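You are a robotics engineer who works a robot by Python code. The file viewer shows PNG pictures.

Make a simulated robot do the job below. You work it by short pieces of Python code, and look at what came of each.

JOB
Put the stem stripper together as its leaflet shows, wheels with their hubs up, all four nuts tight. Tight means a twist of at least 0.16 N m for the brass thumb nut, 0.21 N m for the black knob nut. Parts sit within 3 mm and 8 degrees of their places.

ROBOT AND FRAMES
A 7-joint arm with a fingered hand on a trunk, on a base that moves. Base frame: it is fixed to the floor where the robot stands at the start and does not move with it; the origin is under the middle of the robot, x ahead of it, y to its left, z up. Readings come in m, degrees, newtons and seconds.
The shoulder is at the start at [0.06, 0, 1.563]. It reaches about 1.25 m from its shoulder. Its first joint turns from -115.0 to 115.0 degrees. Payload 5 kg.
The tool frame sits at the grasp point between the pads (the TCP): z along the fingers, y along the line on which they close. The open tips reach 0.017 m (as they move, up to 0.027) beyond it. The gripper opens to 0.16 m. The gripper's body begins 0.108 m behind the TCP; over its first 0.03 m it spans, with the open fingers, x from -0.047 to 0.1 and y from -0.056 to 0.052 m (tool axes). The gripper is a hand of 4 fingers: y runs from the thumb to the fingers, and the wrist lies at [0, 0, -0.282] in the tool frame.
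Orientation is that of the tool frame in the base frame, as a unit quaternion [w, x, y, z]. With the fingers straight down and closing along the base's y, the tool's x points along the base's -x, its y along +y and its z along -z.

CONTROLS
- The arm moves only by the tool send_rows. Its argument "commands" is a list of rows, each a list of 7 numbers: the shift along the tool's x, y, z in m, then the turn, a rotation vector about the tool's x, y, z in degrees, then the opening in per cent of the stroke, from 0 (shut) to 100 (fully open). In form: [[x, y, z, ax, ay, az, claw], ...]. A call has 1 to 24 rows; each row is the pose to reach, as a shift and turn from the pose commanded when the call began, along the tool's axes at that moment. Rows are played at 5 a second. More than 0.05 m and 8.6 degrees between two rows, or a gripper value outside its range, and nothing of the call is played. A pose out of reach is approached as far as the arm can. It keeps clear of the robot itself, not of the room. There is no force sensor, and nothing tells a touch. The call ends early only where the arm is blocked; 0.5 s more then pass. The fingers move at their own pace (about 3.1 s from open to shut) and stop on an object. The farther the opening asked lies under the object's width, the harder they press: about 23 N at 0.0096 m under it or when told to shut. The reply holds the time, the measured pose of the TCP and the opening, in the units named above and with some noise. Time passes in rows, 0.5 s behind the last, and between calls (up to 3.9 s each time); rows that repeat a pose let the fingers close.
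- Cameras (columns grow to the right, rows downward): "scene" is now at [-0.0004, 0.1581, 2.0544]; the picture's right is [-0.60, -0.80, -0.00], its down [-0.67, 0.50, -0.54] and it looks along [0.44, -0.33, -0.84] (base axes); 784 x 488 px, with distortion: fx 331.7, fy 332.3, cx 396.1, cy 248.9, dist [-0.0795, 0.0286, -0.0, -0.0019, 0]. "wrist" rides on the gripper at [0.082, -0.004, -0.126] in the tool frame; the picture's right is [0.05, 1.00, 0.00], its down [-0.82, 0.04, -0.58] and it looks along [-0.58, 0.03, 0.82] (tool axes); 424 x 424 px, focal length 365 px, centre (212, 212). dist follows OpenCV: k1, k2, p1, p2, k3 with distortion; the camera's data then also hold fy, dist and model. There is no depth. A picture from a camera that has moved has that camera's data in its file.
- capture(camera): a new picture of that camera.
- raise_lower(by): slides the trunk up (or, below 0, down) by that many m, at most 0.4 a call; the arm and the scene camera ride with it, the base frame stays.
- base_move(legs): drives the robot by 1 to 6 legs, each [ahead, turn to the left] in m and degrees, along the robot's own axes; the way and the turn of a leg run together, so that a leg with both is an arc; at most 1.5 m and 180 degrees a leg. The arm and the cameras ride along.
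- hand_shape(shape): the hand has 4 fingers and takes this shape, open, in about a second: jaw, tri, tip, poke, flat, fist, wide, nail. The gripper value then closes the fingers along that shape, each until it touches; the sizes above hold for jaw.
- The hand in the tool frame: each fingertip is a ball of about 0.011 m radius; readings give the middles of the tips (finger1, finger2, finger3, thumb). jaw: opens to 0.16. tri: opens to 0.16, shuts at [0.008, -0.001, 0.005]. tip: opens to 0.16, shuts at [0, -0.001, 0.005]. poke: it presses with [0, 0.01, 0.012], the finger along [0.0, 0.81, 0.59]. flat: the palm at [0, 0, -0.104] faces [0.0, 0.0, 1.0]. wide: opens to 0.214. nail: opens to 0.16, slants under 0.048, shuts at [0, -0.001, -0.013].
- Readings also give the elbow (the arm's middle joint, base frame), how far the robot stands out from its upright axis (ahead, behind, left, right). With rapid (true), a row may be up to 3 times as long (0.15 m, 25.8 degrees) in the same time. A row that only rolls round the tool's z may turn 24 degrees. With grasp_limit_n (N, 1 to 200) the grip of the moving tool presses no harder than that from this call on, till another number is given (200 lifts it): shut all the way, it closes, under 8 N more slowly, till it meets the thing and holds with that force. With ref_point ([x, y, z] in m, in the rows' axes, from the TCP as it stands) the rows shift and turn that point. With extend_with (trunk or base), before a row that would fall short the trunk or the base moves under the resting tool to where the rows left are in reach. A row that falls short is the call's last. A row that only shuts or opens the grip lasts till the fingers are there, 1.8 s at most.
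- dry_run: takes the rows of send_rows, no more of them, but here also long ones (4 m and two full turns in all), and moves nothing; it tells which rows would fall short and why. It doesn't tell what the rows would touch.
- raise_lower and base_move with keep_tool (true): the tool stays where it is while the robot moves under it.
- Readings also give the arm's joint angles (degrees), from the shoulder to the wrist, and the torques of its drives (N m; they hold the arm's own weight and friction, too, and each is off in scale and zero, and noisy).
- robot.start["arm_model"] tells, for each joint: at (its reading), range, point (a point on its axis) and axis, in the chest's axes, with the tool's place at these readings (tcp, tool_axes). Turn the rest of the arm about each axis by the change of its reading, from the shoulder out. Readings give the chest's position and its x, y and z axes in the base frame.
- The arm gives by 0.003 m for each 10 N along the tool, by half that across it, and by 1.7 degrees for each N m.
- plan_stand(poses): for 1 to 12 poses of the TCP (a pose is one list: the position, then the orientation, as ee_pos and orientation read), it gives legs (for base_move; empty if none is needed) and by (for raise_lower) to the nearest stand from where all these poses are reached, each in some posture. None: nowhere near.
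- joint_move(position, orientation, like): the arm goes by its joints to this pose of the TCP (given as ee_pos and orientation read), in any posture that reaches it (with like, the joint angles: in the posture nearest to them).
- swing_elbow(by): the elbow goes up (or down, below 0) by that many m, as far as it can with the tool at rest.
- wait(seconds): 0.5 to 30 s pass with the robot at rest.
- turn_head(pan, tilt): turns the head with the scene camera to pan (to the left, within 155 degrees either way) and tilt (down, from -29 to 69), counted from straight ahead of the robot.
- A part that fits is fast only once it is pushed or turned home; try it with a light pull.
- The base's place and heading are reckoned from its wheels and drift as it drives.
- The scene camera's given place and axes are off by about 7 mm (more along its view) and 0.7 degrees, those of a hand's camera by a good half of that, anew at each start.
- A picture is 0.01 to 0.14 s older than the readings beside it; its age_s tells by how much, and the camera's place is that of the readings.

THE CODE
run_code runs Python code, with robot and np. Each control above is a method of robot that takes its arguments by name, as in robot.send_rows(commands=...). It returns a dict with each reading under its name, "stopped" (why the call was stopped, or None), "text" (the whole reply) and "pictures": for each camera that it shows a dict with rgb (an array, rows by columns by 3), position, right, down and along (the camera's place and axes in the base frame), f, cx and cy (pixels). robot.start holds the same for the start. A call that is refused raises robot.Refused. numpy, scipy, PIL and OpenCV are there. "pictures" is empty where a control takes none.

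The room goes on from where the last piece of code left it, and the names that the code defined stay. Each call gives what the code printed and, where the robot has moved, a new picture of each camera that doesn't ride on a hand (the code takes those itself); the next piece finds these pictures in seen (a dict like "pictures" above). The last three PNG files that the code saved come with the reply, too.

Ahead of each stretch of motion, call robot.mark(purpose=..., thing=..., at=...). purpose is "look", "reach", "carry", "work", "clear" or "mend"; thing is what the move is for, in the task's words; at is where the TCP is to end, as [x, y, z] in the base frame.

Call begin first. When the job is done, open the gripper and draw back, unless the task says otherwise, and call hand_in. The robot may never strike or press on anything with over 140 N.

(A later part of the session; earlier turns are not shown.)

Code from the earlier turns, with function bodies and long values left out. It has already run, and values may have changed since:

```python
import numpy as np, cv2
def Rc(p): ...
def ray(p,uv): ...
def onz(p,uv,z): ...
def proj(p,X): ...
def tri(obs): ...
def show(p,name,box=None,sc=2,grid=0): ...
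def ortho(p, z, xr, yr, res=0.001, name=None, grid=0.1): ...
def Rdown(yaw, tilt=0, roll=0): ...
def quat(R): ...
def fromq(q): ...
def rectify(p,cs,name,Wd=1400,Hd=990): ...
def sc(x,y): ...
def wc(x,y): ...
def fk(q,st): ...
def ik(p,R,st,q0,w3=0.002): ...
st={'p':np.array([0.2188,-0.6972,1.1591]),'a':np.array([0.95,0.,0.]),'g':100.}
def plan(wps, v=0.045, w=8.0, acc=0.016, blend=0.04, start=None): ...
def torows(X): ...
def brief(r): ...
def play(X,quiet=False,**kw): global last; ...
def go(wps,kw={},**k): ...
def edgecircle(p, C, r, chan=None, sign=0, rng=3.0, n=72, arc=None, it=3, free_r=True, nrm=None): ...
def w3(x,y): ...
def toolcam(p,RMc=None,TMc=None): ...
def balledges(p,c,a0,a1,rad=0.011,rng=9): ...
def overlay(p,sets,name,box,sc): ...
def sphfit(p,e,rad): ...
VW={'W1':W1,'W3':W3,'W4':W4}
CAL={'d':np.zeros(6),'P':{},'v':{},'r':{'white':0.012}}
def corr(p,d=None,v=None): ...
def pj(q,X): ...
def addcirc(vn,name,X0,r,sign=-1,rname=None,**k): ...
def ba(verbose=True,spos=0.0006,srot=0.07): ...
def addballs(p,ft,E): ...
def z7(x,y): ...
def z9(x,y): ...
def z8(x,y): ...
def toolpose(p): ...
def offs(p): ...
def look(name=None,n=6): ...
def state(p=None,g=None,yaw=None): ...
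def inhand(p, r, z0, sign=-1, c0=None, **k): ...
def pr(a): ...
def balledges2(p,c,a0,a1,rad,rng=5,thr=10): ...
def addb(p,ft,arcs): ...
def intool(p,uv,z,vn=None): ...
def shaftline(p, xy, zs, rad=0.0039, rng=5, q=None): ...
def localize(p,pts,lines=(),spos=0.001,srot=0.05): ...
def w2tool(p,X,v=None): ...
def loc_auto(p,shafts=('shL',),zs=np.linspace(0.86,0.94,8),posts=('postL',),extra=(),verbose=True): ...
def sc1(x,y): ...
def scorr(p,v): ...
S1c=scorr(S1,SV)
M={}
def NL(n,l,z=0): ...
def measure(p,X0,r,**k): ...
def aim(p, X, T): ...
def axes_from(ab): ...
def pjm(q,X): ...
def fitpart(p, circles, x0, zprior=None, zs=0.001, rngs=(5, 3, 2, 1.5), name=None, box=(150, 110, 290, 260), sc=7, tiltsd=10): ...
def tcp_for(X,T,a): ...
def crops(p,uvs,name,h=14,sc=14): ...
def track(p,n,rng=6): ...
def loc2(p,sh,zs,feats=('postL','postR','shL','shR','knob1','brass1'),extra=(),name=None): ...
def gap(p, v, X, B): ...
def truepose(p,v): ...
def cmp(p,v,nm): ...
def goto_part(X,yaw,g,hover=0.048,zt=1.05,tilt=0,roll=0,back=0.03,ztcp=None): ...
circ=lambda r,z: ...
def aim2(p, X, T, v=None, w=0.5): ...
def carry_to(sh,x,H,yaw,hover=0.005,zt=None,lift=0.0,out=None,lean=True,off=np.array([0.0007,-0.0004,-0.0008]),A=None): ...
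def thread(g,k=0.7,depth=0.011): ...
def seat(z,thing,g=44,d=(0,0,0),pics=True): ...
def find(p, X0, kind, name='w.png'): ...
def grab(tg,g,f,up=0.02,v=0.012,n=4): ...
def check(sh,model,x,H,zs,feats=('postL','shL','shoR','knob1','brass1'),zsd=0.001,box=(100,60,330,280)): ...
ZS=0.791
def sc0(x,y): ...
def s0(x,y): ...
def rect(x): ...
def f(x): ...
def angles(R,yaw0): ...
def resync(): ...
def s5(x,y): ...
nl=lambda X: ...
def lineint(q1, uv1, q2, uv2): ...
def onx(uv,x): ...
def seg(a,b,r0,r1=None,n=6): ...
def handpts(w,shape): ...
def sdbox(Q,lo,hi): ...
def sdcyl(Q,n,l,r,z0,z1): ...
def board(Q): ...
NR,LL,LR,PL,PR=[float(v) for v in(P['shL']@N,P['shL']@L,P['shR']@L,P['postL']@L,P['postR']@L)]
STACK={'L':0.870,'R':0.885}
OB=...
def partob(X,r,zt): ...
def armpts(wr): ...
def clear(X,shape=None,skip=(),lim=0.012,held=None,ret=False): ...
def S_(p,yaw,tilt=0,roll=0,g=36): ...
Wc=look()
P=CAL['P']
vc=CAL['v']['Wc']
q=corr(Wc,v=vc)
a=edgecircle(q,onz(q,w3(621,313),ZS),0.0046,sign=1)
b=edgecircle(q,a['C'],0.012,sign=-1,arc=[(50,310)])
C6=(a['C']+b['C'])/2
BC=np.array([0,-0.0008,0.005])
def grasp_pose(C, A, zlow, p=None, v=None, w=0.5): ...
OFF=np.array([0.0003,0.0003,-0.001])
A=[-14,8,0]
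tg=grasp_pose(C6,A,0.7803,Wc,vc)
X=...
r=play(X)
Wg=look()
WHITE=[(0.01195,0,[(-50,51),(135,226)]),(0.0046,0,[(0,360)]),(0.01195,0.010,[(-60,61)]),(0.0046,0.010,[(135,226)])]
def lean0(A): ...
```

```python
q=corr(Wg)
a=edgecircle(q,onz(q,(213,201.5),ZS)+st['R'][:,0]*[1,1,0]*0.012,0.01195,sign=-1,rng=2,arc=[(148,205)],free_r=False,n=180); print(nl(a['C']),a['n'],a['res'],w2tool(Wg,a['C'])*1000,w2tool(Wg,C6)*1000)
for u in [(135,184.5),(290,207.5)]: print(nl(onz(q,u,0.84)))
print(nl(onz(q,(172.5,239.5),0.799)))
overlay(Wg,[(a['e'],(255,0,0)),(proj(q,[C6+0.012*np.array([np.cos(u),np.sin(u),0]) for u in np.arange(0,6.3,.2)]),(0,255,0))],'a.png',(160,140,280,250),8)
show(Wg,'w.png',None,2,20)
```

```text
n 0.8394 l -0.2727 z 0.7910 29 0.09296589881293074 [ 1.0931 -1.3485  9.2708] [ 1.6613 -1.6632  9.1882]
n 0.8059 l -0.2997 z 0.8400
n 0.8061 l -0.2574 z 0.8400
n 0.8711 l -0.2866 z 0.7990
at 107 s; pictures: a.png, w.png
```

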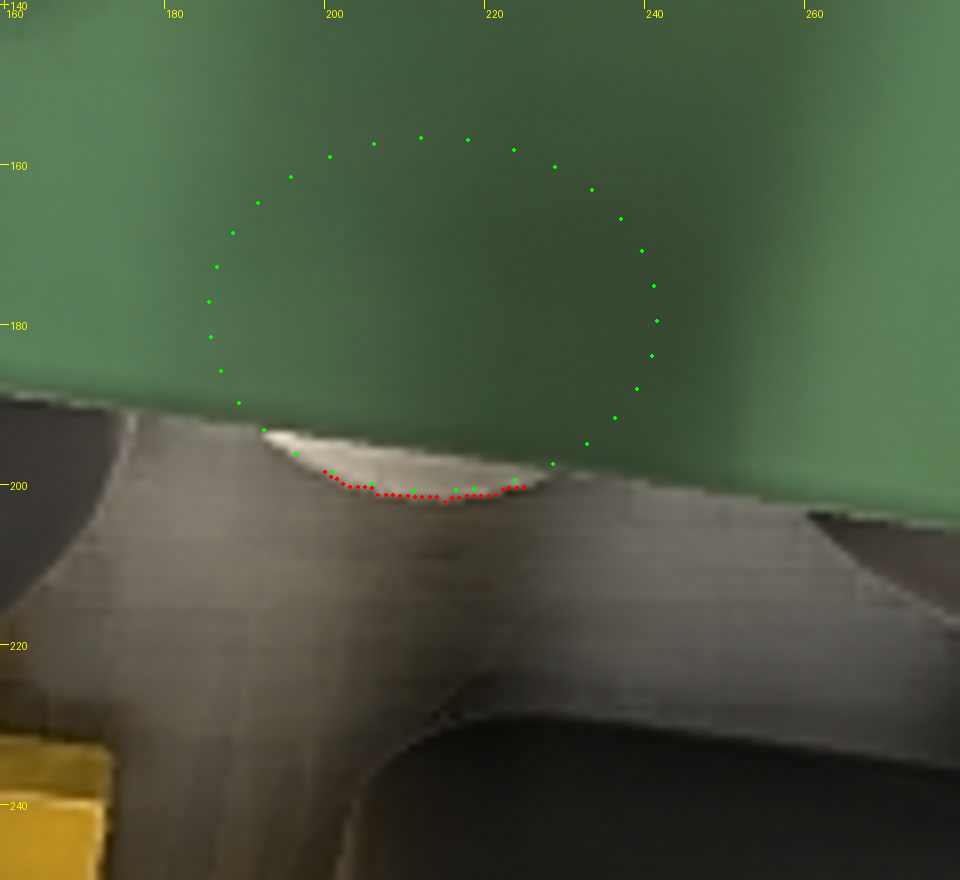

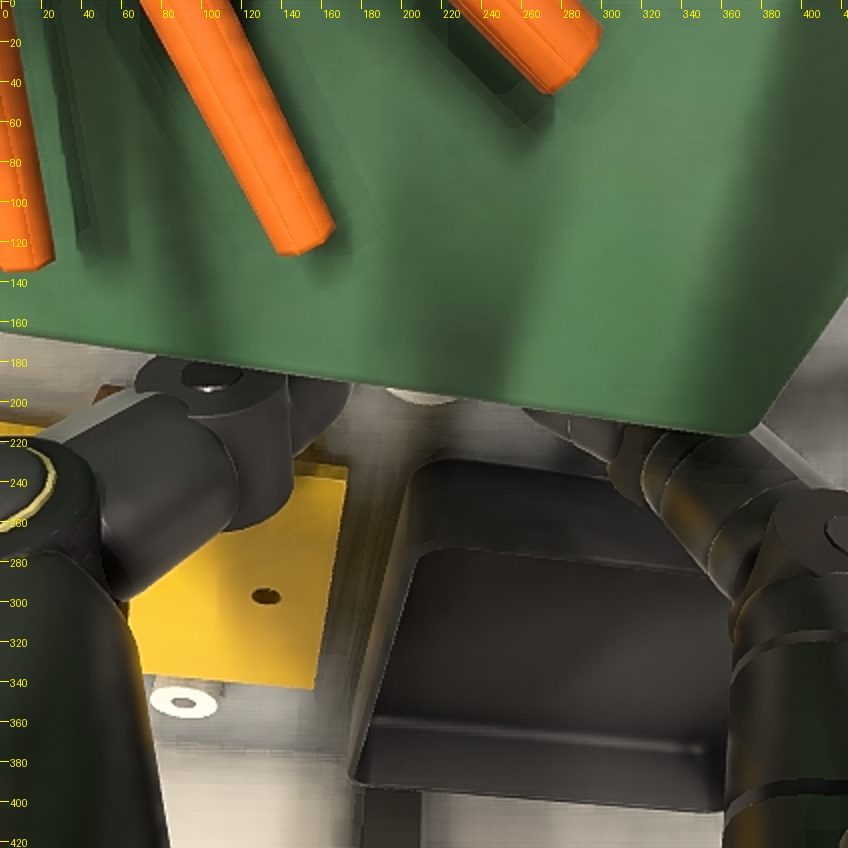

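```python
p1=st['p']+st['R']@np.array([0.0006,-0.0004,0])+[0,0,-0.0008]
r=play(np.array([state(p1)]+[state(p1,16)]*5),grasp_limit_n=4); print(r['fingertips'])
Wg=look(); 
robot.mark(purpose='carry',thing='white spacer',at=[0.5375,-0.6336,0.905])
r=go([dict(d=[0,0,0.012],v=0.005,b=0.003),dict(d=[0,0,0.018],v=0.008)]); print(r['fingertips'])
Wg2=look(); show(np.hstack([Wg['rgb'][110:270,130:300],Wg2['rgb'][110:270,130:300]]),'a.png',None,4)
```

```text
t 109.0 pos [0.6803, -0.562, 0.7987] err mm [ 1.7 -0.4 -0.8] w 0.0179 q [5.5, 63.0, 12.0, 105.4, -52.9, 8.3, -68.1] stop None
[[0.0297, 0.1069, -0.0018], [-0.0001, 0.0151, 0.0053], [-0.0309, 0.1118, -0.0036], [0.0, -0.022, 0.0043]]
t 110.4 pos [0.6791, -0.5602, 0.8289] err mm [ 0.5  1.4 -0.6] w 0.0164 q [7.4, 60.1, 14.3, 107.2, -52.4, 10.3, -69.1] stop None
[[0.0296, 0.1247, -0.014], [-0.0005, 0.0186, 0.0065], [-0.0302, 0.1235, -0.0134], [0.0002, -0.0211, 0.004]]
at 110 s; pictures: scene, a.png
```

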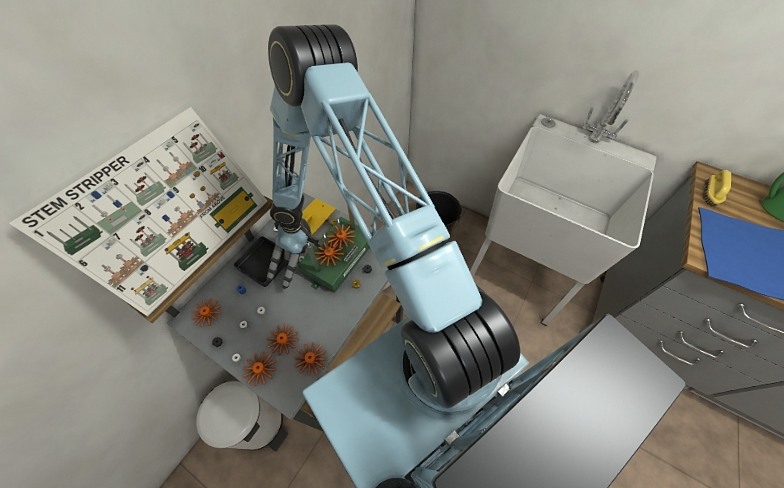

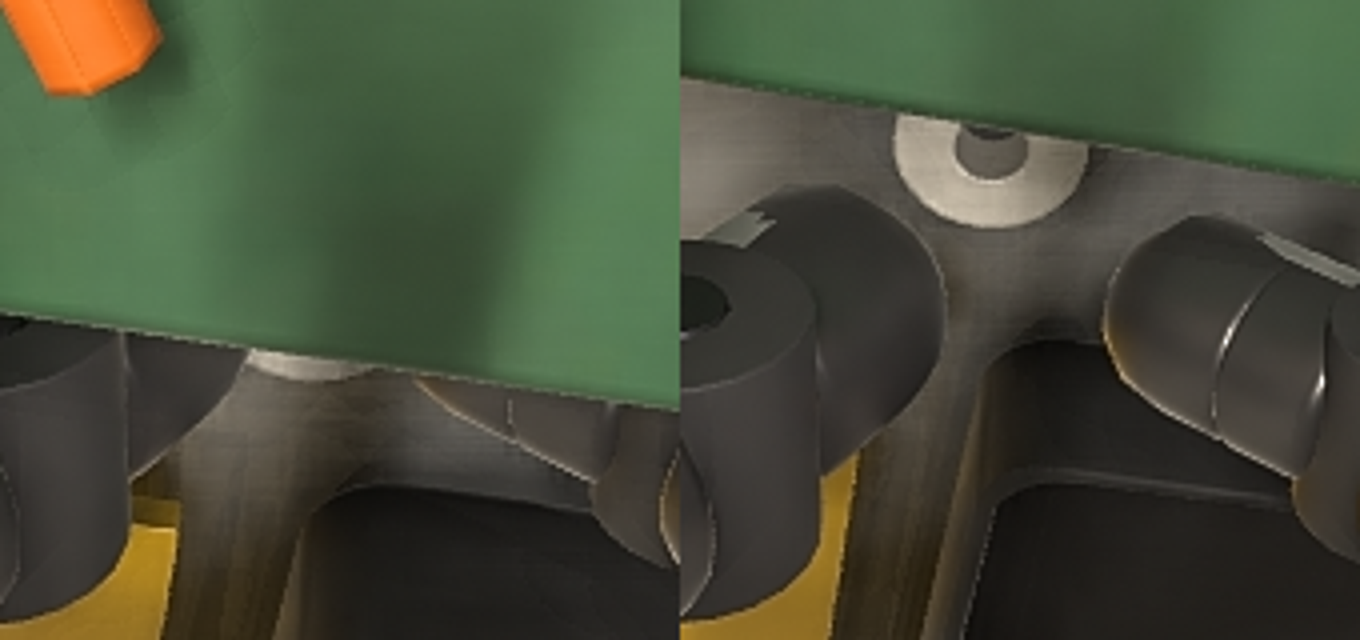

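```python
_hp=handpts
def handpts(w,shape):
    S=_hp(w,'tip' if shape=='nail' else shape)
    if shape=='nail' and w<=50:
        h=(w/1000-0.039)/2
        J=[(0,0.028+h,-0.0125),(0,0.050+h,-0.024),(0,0.066+0.7*h,-0.055),(0,0.034,-0.108)]
        S['f2']=np.vstack([seg(J[0],J[1],0.011,0.012),seg(J[1],J[2],0.012),seg(J[2],J[3],0.012,n=9)])
        J=[(0,-0.033-h,-0.014),(0,-0.055-h,-0.027),(0,-0.075-0.7*h,-0.064),(0,-0.034,-0.108)]
        S['th']=np.vstack([seg(J[0],J[1],0.013),seg(J[1],J[2],0.013,0.017),seg(J[2],J[3],0.016,n=9)])
    return S
q=corr(Wg2); a=edgecircle(q,onz(q,(207.7,147),ZS),0.0046,sign=1,arc=[(60,300)]); b=edgecircle(q,a['C'],0.012,sign=-1,arc=[(80,280)]); print(nl(a['C']),nl(b['C']),a['r'],b['r']); C6=(a['C']+b['C'])/2
for y,t in [(-14,8),(-14,7),(-15,7),(-16,7),(-14,6)]:
    print(y,t,end=' '); clear(S_(np.r_[(C6-Rdown(y,t)@[0,-0.001,-0.013])[:2],0.782],y,t,g=34),'nail',skip=('white6',),lim=0.016)
clear(S_(st['p']+[0,0,0.004],-14,8,g=160),'tip',lim=0.016)
```

```text
n 0.8394 l -0.2770 z 0.7910 n 0.8394 l -0.2770 z 0.7910 0.004561117141915672 0.011906069961846946
-14 8 clear: table-f1 -3@0, shL-cam 5@0, tray-f3 7@0, board-neck 9@0, base-f2 12@0, cover-th 14@0, postL-cam 15@0, stackL-cam 16@0
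-14 7 clear: table-f1 -3@0, board-neck 4@0, shL-cam 6@0, tray-f3 7@0, base-f1 12@0, cover-th 13@0, postL-cam 15@0
-15 7 clear: table-f1 -3@0, board-neck 4@0, tray-f3 5@0, shL-cam 8@0, base-f1 13@0, postL-cam 14@0, cover-th 14@0
-16 7 clear: table-f1 -3@0, tray-f3 3@0, board-neck 4@0, shL-cam 9@0, postL-cam 12@0, base-f1 13@0, cover-th 15@0
-14 6 clear: table-f1 -2@0, board-neck -0@0, shL-cam 7@0, tray-f3 7@0, base-f1 13@0, cover-th 13@0, postL-cam 15@0
clear: shL-cam 7@0, postL-cam 13@0, board-neck 16@0
at 110 s; pictures: none, as the robot has not moved
```

```python
robot.mark(purpose='mend',thing='white spacer',at=[0.679,-0.566,0.782])
r=robot.hand_shape(shape='nail'); last=r; SHAPE='nail'; st['g']=100.
A=[-14,8,0]; BCN=np.array([0,-0.0015,-0.013])
t,_=truepose(Wg2,None); o=0.5*(t-st['p'])+0.5*np.array([0.001,0.0005,-0.0008]); print(o)
tg=C6-Rdown(*A)@BCN; tg[2]=0.781; tg-=o
p0=st['p'].copy(); ph=np.r_[tg[:2],0.812]
X=np.array([state(p0+(ph-p0)*[min(1,k/4),min(1,k/4),max(0,k-7)/5],34) for k in range(1,13)]); r=play(X); print(r['fingertips'])
Wn=look(); show(Wn,'a.png',(90,100,340,280),5,20); print(offs(Wn))
```

```text
[ 0.0003  0.0008 -0.0004]
t 114.3 pos [0.6834, -0.5643, 0.8112] err mm [ 2.4  1.2 -0.8] w 0.0355 q [7.1, 62.1, 13.8, 105.5, -52.6, 10.0, -69.2] stop None
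[[0.0301, 0.1227, -0.0132], [0.0001, 0.0272, -0.0124], [-0.0301, 0.1227, -0.0121], [0.0, -0.0343, -0.0132]]
(array([ 0.0007,  0.0002, -0.0002]), array([ 0.044 , -0.1513, -0.1598]))
at 114 s; pictures: scene, a.png
```

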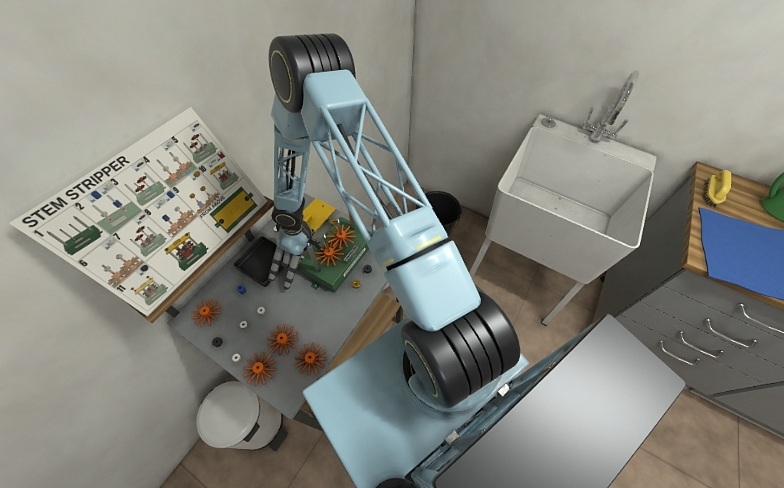

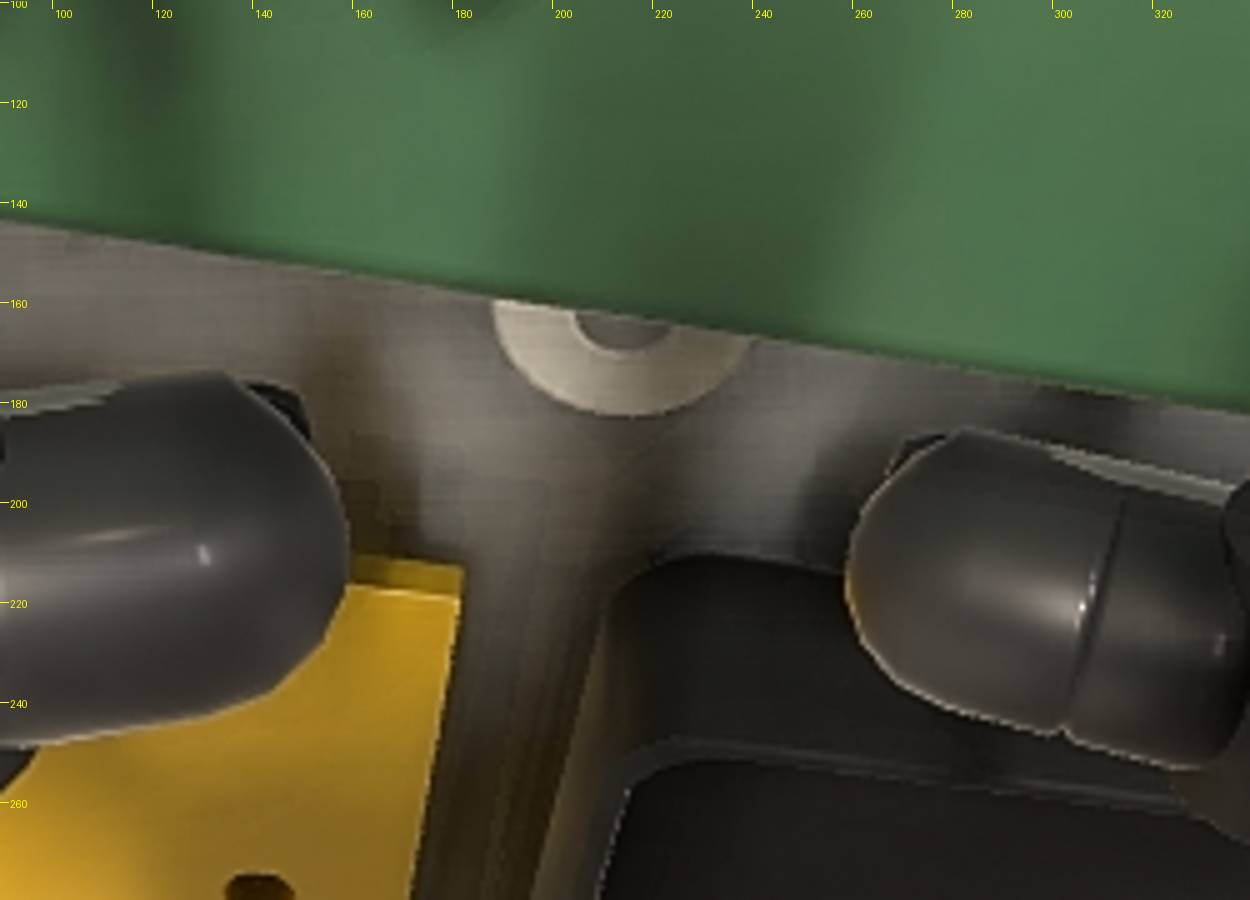

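```python
q=corr(Wn); b=edgecircle(q,C6,0.01195,sign=-1,arc=[(105,250)],free_r=False); print(nl(b['C']),w2tool(Wn,b['C'])*1000)
BCN=np.array([0,-0.0025,-0.013])
t,_=truepose(Wn,None); o=0.6*(t-st['p'])+0.4*np.array([0.001,0.0005,-0.0008])
tg=b['C']-Rdown(*A)@BCN; tg[2]=0.780; tg-=o; print(nl(tg))
r=go([dict(p=tg+[0,0,0.008],v=0.012,b=0.003),dict(p=tg,v=0.004)],acc=0.008); print(r['fingertips'],r['joint torques'])
Wn=look(); show(Wn,'a.png',(90,130,340,310),5,20); print(offs(Wn),w2tool(Wn,b['C'])*1000)
```

```text
n 0.8400 l -0.2771 z 0.7910 [ 4.6728 -1.2134 20.3288]
n 0.8408 l -0.2750 z 0.7804
t 115.8 pos [0.6821, -0.5636, 0.78] err mm [ 0.8  0.8 -0.4] w 0.0336 q [5.5, 65.1, 11.8, 103.6, -53.1, 7.9, -68.3] stop None
[[0.0301, 0.1227, -0.0132], [0.0001, 0.0272, -0.0124], [-0.0301, 0.1227, -0.0121], [-0.0007, -0.0282, -0.0134]] [0.14, -42.6, 3.59, -4.89, -0.11, -0.1, -0.2]
(array([0.0005, 0.0004, 0.0009]), array([ 0.2607, -0.1177, -0.1633])) [ 0.0998 -2.4422 -9.7522]
at 116 s; pictures: scene, a.png
```

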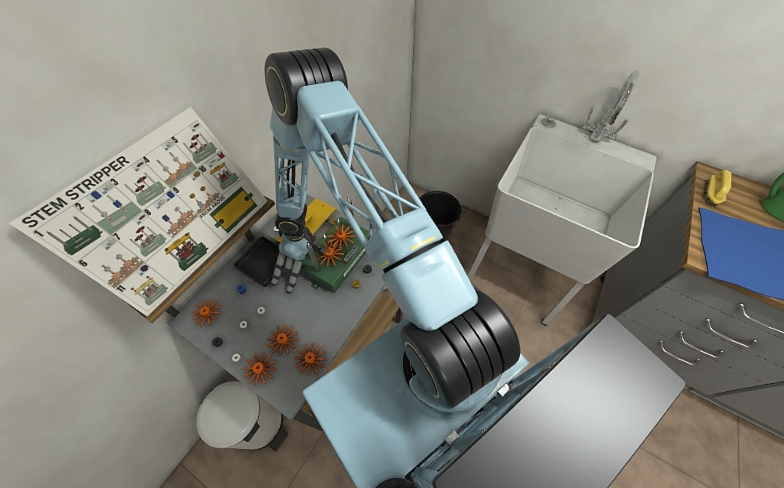

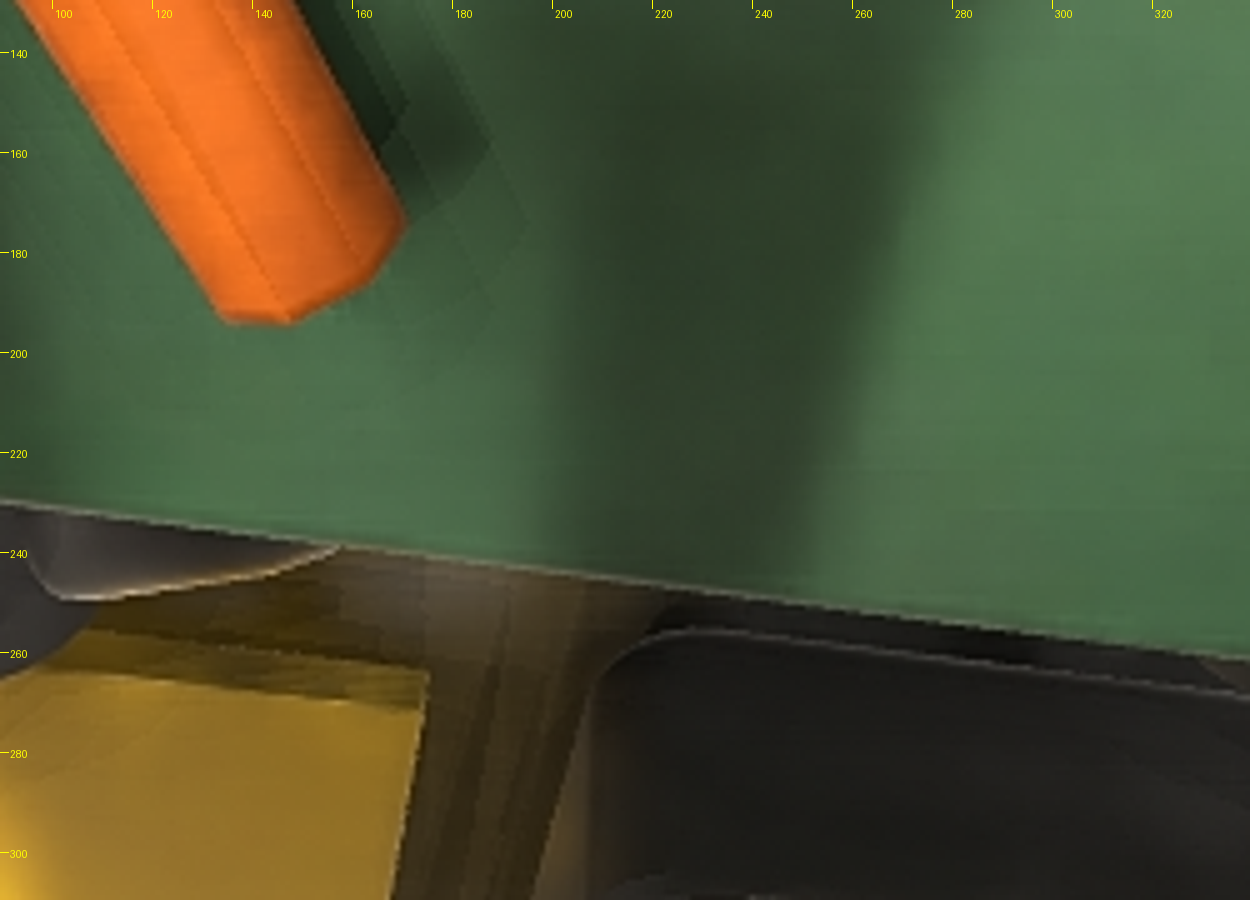

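```python
p1=st['p']+st['R']@np.array([0.0003,-0.001,0])+[0,0,-0.0008]
r=play(np.array([state(p1)]+[state(p1,0)]*6),grasp_limit_n=5); print(r['fingertips'],r['joint torques'])
robot.mark(purpose='carry',thing='white spacer',at=[0.5375,-0.6336,0.89])
r=go([dict(d=[0,0,0.04],v=0.008)],acc=0.008); print(r['fingertips'])
Wg2=look(); show(Wg2,'a.png',(120,130,320,290),6,20)
```

```text
t 118.2 pos [0.6836, -0.5633, 0.7817] err mm [2.9 2.  2.1] w 0.0162 q [7.7, 65.5, 14.2, 103.3, -53.1, 9.3, -69.7] stop None
[[0.0298, 0.1171, -0.0085], [-0.0005, 0.0187, -0.0123], [-0.0303, 0.1041, 0.0008], [-0.0007, -0.0228, -0.0134]] [1.95, -38.04, 1.03, -7.56, -0.44, 0.31, -0.28]
t 119.8 pos [0.6812, -0.5653, 0.8195] err mm [ 0.5 -0.  -0.1] w 0.0162 q [7.6, 61.4, 14.4, 105.9, -52.5, 10.5, -69.4] stop None
[[0.0296, 0.1103, -0.0026], [-0.0005, 0.0187, -0.0123], [-0.0301, 0.1004, 0.0023], [-0.0007, -0.0228, -0.0134]]
at 120 s; pictures: scene, a.png
```

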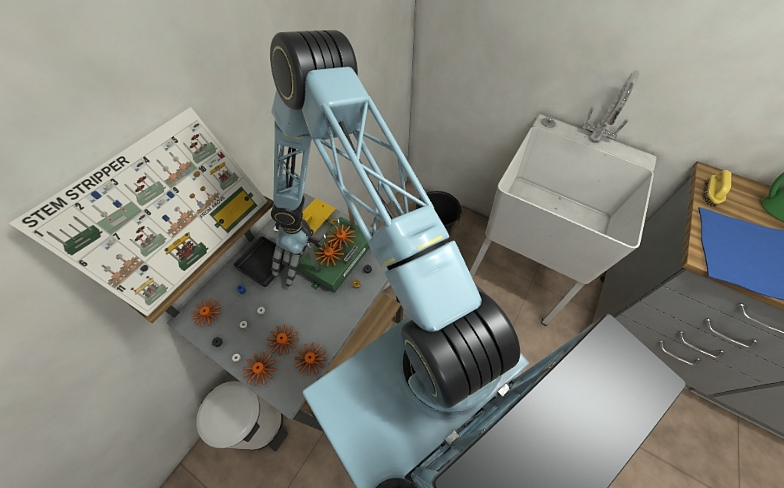

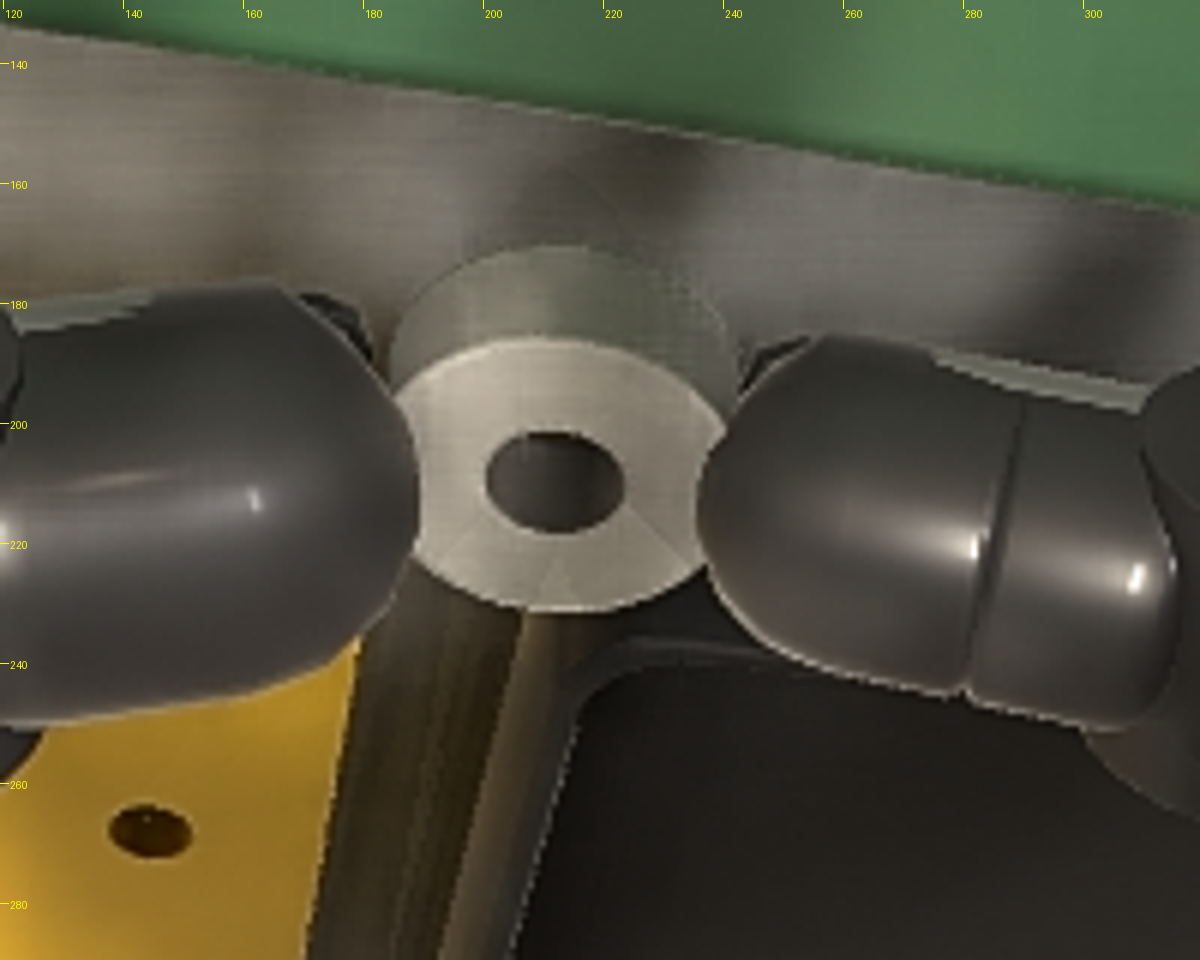

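```python
WHITE2=[(0.01195,0,[(-50,51),(135,226)]),(0.0046,0,[(0,360)]),(0.01195,0.010,[(-60,61)])]
xs,as_=fitpart(Wg2,WHITE2,[0.0005,-0.002,-0.0095]+lean0(A),name='a.png',box=(150,140,280,270),sc=7)
_hp2=handpts
def handpts(w,shape):
    S=_hp2(w,shape)
    if shape!='jaw':
        for k,x in(('f1',.03),('f3',-.03)):
            if w<30: S[k]=np.vstack([S[k],seg((x,0.10,0.002),(x,0.078,-0.055),0.012,n=7)])
    return S
def heldcyl(x,r,H,z0=0):
    a,e1,e2=axes_from(x[3:]); return np.array([np.r_[x[:3]+a*h+(r-0.002)*(np.cos(u)*e1+np.sin(u)*e2),0.002] for h in(z0+0.002,H-0.002) for u in np.arange(0,6.28,0.004/r if r<0.03 else 0.15)])
OB.pop('white6')
Ap=[-111.5,np.degrees(xs[3]),-np.degrees(xs[4])]; Bs=xs[:3]+as_*0.01
t=tcp_for(P['shR']+[0,0,0.005],Bs,Ap)-np.array([0.0005,0.0003,-0.0005])
X=plan([dict(p=NL(0.838,-0.2735,0.85),b=0.012,v=0.016),dict(p=NL(0.815,-0.2725,0.897),b=0.015,v=0.018),dict(p=NL(0.80,-0.275,0.93),b=0.015,v=0.02),dict(p=NL(0.785,-0.285,1.03),b=0.03,v=0.03),dict(p=NL(0.74,-0.37,1.04),yaw=-85,b=0.02),dict(p=np.r_[t[:2],1.035],yaw=Ap[0],tilt=Ap[1],roll=Ap[2],b=0.016),dict(p=t+[0,0,0.015],v=0.02,b=0.005),dict(p=t,v=0.008)],v=0.04,acc=0.013)
X[:,6]=0
Xc=X.copy(); Xc[:,6]=17/1.6
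print(len(X)); clear(Xc,held=heldcyl(xs,0.012,0.01),lim=0.025)
clear(S_(np.r_[t[:2],0.886],*Ap,g=36),lim=0.025);clear(S_(np.r_[t[:2],0.886],*Ap,g=17),lim=0.025)
```

```text
top [-1.68 -2.11 -8.56] lean [6.5 3.6] bottom [-0.55 -1.49  1.35] med 0.11 136 / 137
28
clear: board-f3 -3@17, shL-cam 6@0, shR-held 7@27, postL-palm 9@5, tray-f3 16@0, base-f2 17@0
clear: stackR-f2 6@0, shR-th 13@0, postL-cam 16@0, shL-palm 18@0, board-palm 87@0
clear: stackR-f2 2@0, shR-th 3@0, postL-cam 16@0, shL-palm 18@0, board-palm 87@0
at 120 s; pictures: a.png
```

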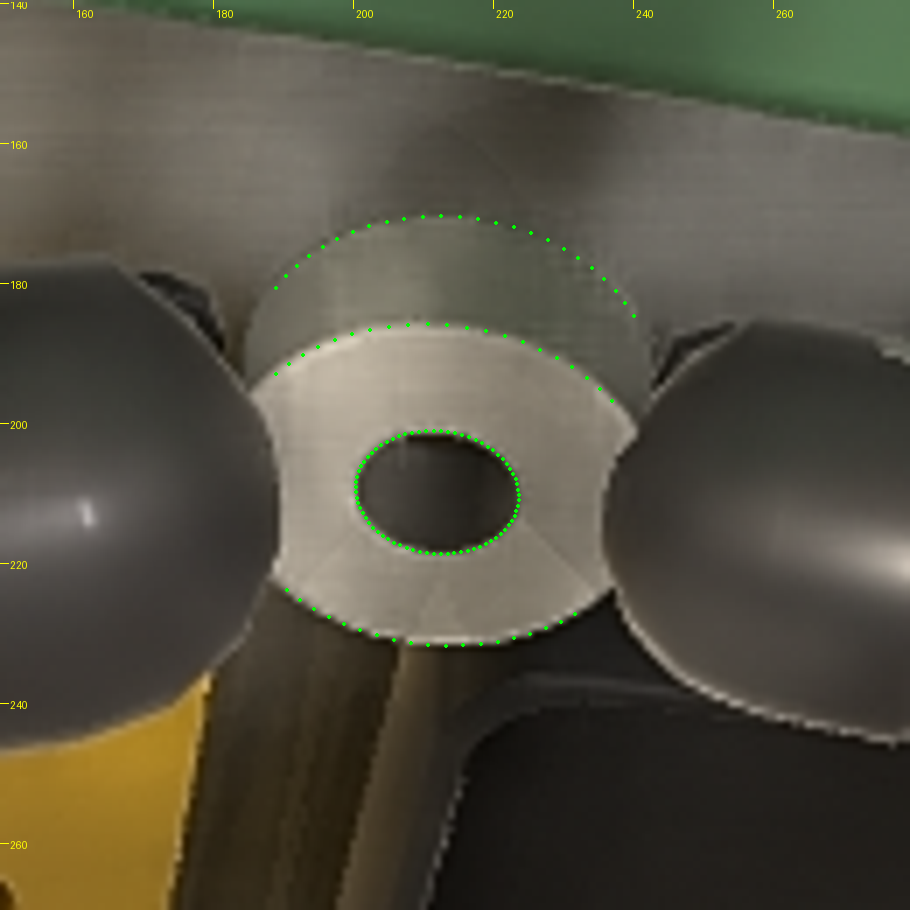

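```python
X=plan([dict(p=NL(0.838,-0.2725,0.85),b=0.012,v=0.016),dict(p=NL(0.815,-0.2725,0.897),b=0.015,v=0.018),dict(p=NL(0.80,-0.275,0.93),b=0.015,v=0.02),dict(p=NL(0.785,-0.28,1.035),b=0.025,v=0.03),dict(p=NL(0.73,-0.365,1.035),yaw=-45,b=0.03),dict(p=np.r_[t[:2],1.032],yaw=Ap[0],tilt=Ap[1],roll=Ap[2],b=0.016),dict(p=t+[0,0,0.015],v=0.02,b=0.005),dict(p=t,v=0.008)],v=0.04,acc=0.013)
X[:,6]=0
def chk(X,w=17,**k):
    Xc=X.copy(); Xc[:,6]=np.maximum(Xc[:,6],w/1.6); print(len(X),end=' '); clear(Xc,**k); b=clear(Xc,ret=True,**k); return b
b=chk(X,held=heldcyl(xs,0.012,0.01),lim=0.025)
assert b['board'][0]>0.01
r=play(X)
W,xs,g=check('shR',WHITE2,xs,0.01,np.linspace(0.90,0.945,8),feats=('shoR','knob1','shL'),box=(130,130,300,290))
```

```text
28 clear: shL-cam 6@0, shR-held 7@27, postL-palm 9@5, board-neck 14@0, tray-f3 16@0, base-f2 17@0
t 123.0 pos [0.567, -0.5944, 1.0332] err mm [ 1.4 -1.6 -1.8] w 0.0162 q [26.1, 36.6, 26.1, 122.1, -39.9, 21.0, -65.0] stop None
t 126.2 pos [0.5382, -0.6347, 0.9763] err mm [-0.3 -0.8 -2.5] w 0.0162 q [5.8, 42.5, 1.3, 114.3, -19.8, 24.8, -9.5] stop None
top [ -0.43  -2.19 -10.36] lean [8.5 2.8] bottom [ 1.05 -1.71 -0.48] med 0.18 135 / 137
loc [] [8] [-0.5  0.2 -0. ] res 0.5
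shR true-cmd [-0.2 -0.3 -1. ] cam-true [0.6 0.  0. ] ee-true [ 0.1 -0.6 -1.6] rot cam-cmd [ 0.2  -0.09  0.35]
gap mm [ 0.21 -1.2  -6.2 ]
at 126 s; pictures: scene, a.png, w.png
```

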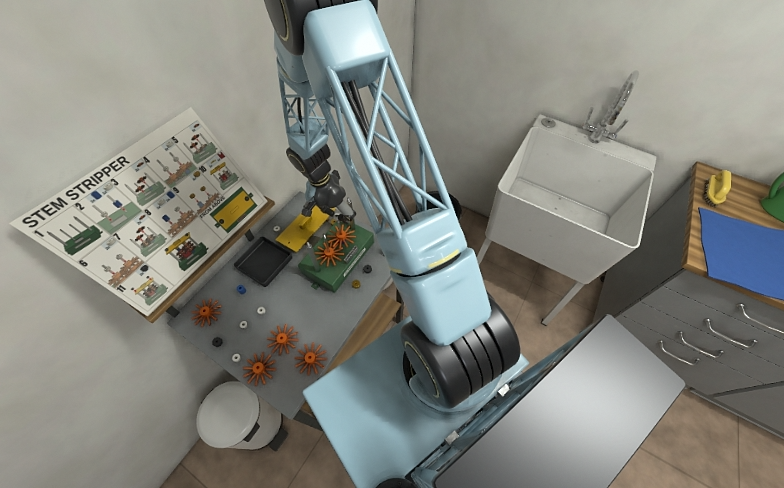

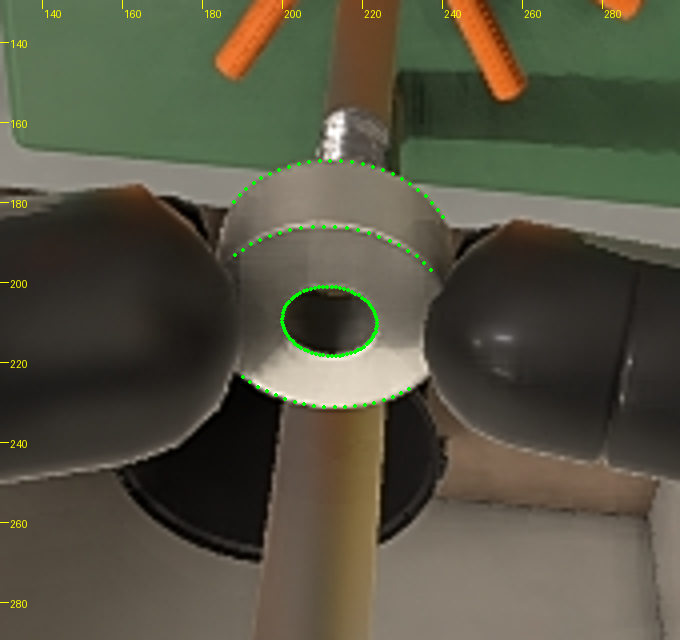

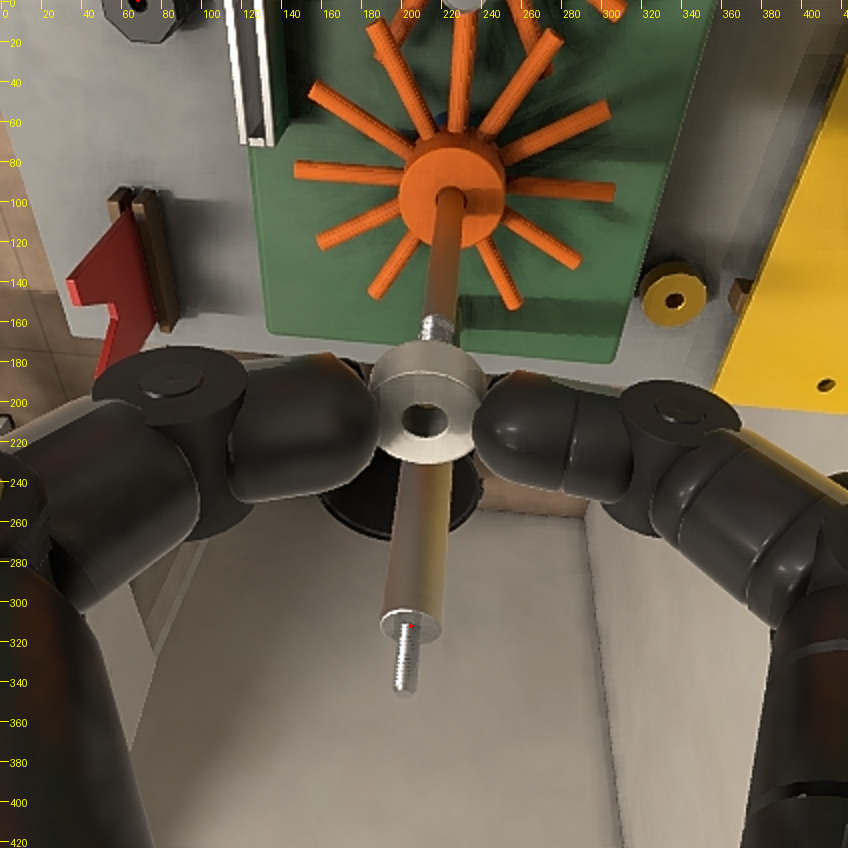

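```python
def circ_feat(p,n,r,arc=None,rng=3,sign=0,q=None):
    a=edgecircle(q or corr(p),P[n],r,sign=sign,rng=rng,arc=arc,free_r=False,n=120); return a
a=circ_feat(W,'shoR',0.0069,arc=[(-140,141)]); b=circ_feat(W,'shL',0.003,arc=None,rng=2)
print(a['uv'],a['res'],a['n'])
v=loc2(W,'shR',np.linspace(0.90,0.945,8),feats=(),extra=[(P['shoR'],a['uv'],0.35)]); cmp(W,v,'R')
xs,as_=fitpart(W,WHITE2,xs,zprior=-0.0095,zs=0.0002); g=gap(W,v,P['shR'],xs[:3]+as_*0.01)
q=corr(W,v=v); ring=lambda C,r:[C+r*np.array([np.cos(u),np.sin(u),0]) for u in np.arange(0,6.3,.2)]
overlay(W,[(proj(q,ring(P['shoR'],0.007)),(0,255,0)),(a['e'],(255,0,0))],'a.png',(180,290,230,350),10)
overlay(W,[(proj(q,ring(P['shL'],0.003)),(0,255,0)),(proj(q,ring(P['shR']-[0,0,0.02],0.004)),(0,255,0)),(proj(q,ring(np.r_[P['shR'][:2],0.885],0.016)),(0,255,0))],'b.png',(180,0,270,180),6)
```

```text
[203.8357 311.9982] 0.09234792874932744 32
loc [] [8] [-0.5  0.1  0.2] res 2.8
R true-cmd [-0.1 -0.4 -0.8] cam-true [ 0.5  0.1 -0.2] ee-true [ 0.  -0.5 -1.8] rot cam-cmd [ 0.2  -0.09  0.35]
top [ -0.47  -2.18 -10.28] lean [8.5 2.7] bottom [ 1.   -1.71 -0.4 ] med 0.2 135 / 137
gap mm [ 0.19 -1.03 -6.33]
at 126 s; pictures: a.png, b.png
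```

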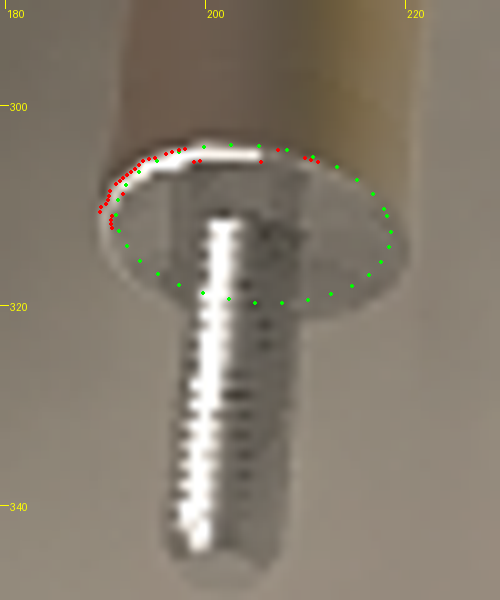

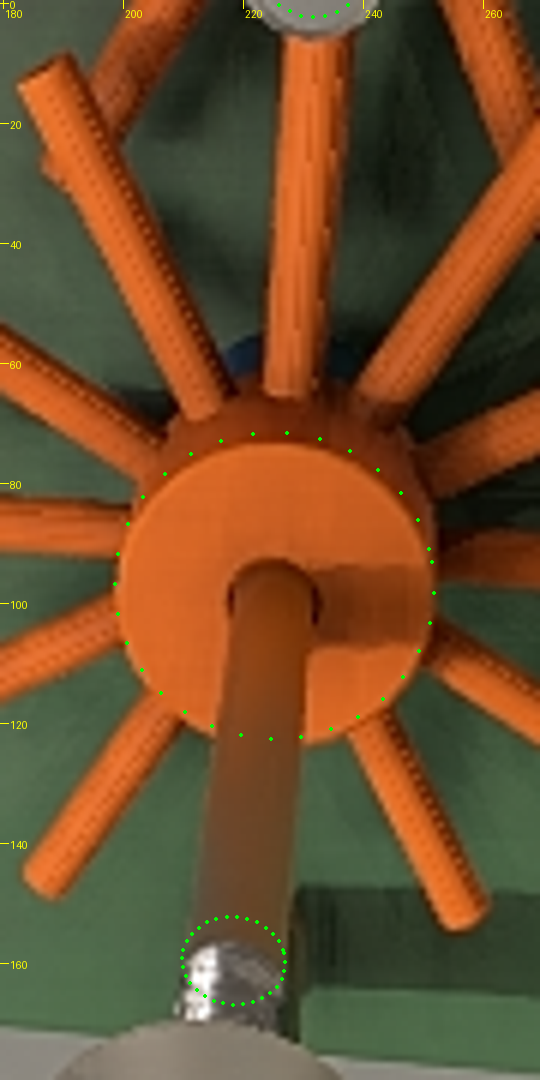

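```python
OB['postL']=lambda Q:np.minimum(sdcyl(Q,NR,PL,0.008,0.84,0.99),sdcyl(Q,NR,PL,0.003,0.84,1.008)); OB['postR']=lambda Q:np.minimum(sdcyl(Q,NR,PR,0.008,0.84,0.99),sdcyl(Q,NR,PR,0.003,0.84,1.008))
g=NL(0.0004,-0.0011,-0.0055)
r=thread(g,1.0,depth=0.012)
W=look(); show(W,'a.png',(130,130,300,290),6,20); print(r['fingertips'])
```

```text
t 127.9 pos [0.5381, -0.635, 0.9597] err mm [-0.4  0.1 -1.6] w 0.0162 q [5.4, 44.3, 0.8, 113.8, -20.0, 23.4, -9.1] stop None
[[0.0294, 0.1089, -0.002], [-0.0005, 0.0187, -0.0123], [-0.0301, 0.1004, 0.0023], [-0.0007, -0.0228, -0.0134]]
at 128 s; pictures: scene, a.png
```

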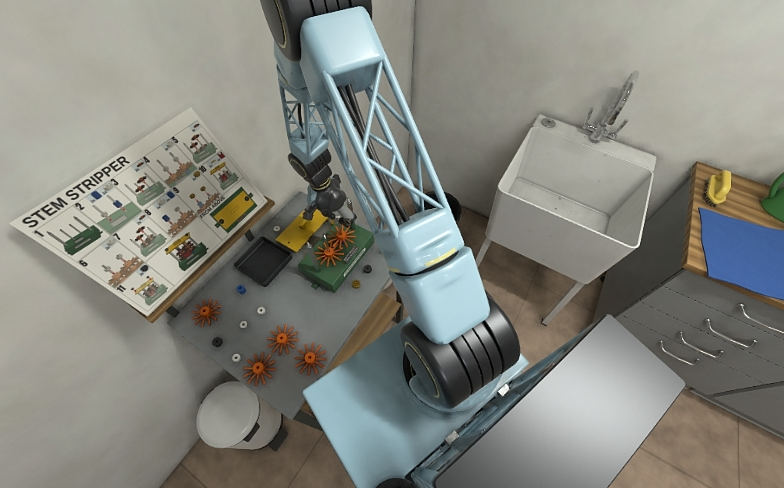

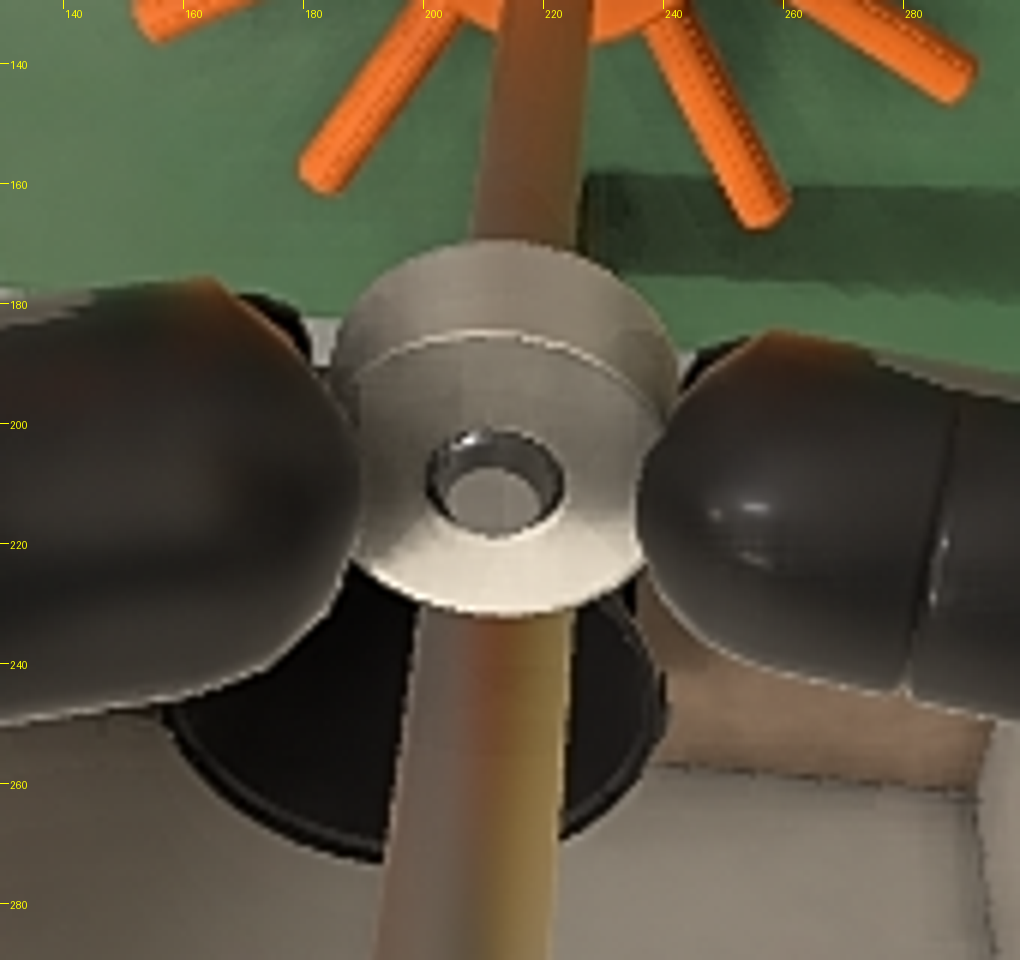

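```python
Wa,Wb=seat(0.887,'white spacer',g=34); STACK['R']=0.895
M['white3']=NL(0.826,-0.050,ZS); A3=[-207,-6,0]
tg=M['white3']-Rdown(*A3)@np.array([0,-0.001,-0.013]); 
X=plan([dict(p=np.r_[st['p'][:2],1.035],b=0.015),dict(p=NL(0.69,-0.28,1.035),yaw=-135,tilt=0,roll=0,b=0.04),dict(p=NL(0.70,-0.075,1.03),yaw=-195,b=0.06),dict(p=NL(0.745,-0.05,0.87),yaw=A3[0],tilt=A3[1],b=0.04),dict(p=np.r_[tg[:2],0.845],b=0.015),dict(p=np.r_[tg[:2],0.825],v=0.012)])
chk(X,lim=0.025); clear(S_(np.r_[tg[:2],0.781],*A3,g=34),skip=('white3',),lim=0.02);clear(S_(np.r_[tg[:2],0.781],*A3,g=17),skip=('white3',),lim=0.02)
```

```text
t 129.8 pos [0.5384, -0.6354, 0.8861] err mm [-0.1 -0.3 -0.9] w 0.0162 q [3.6, 52.2, -1.4, 111.4, -20.7, 17.7, -7.5] stop None
t 131.6 pos [0.5387, -0.6357, 0.8857] err mm [ 0.2 -0.6 -1.3] w 0.0341 q [3.6, 52.3, -1.4, 111.3, -20.7, 17.8, -7.5] stop None
22 clear: stackR-f2 11@0, shR-th 11@0, board-neck 15@21, postL-cam 21@0
clear: table-f3 -3@0, white4-th 5@0, board-neck 13@0, tray-f1 16@0
clear: table-f3 -17@0, white4-th 10@0, tray-f1 12@0, board-neck 13@0
at 132 s; pictures: scene, b.png
```

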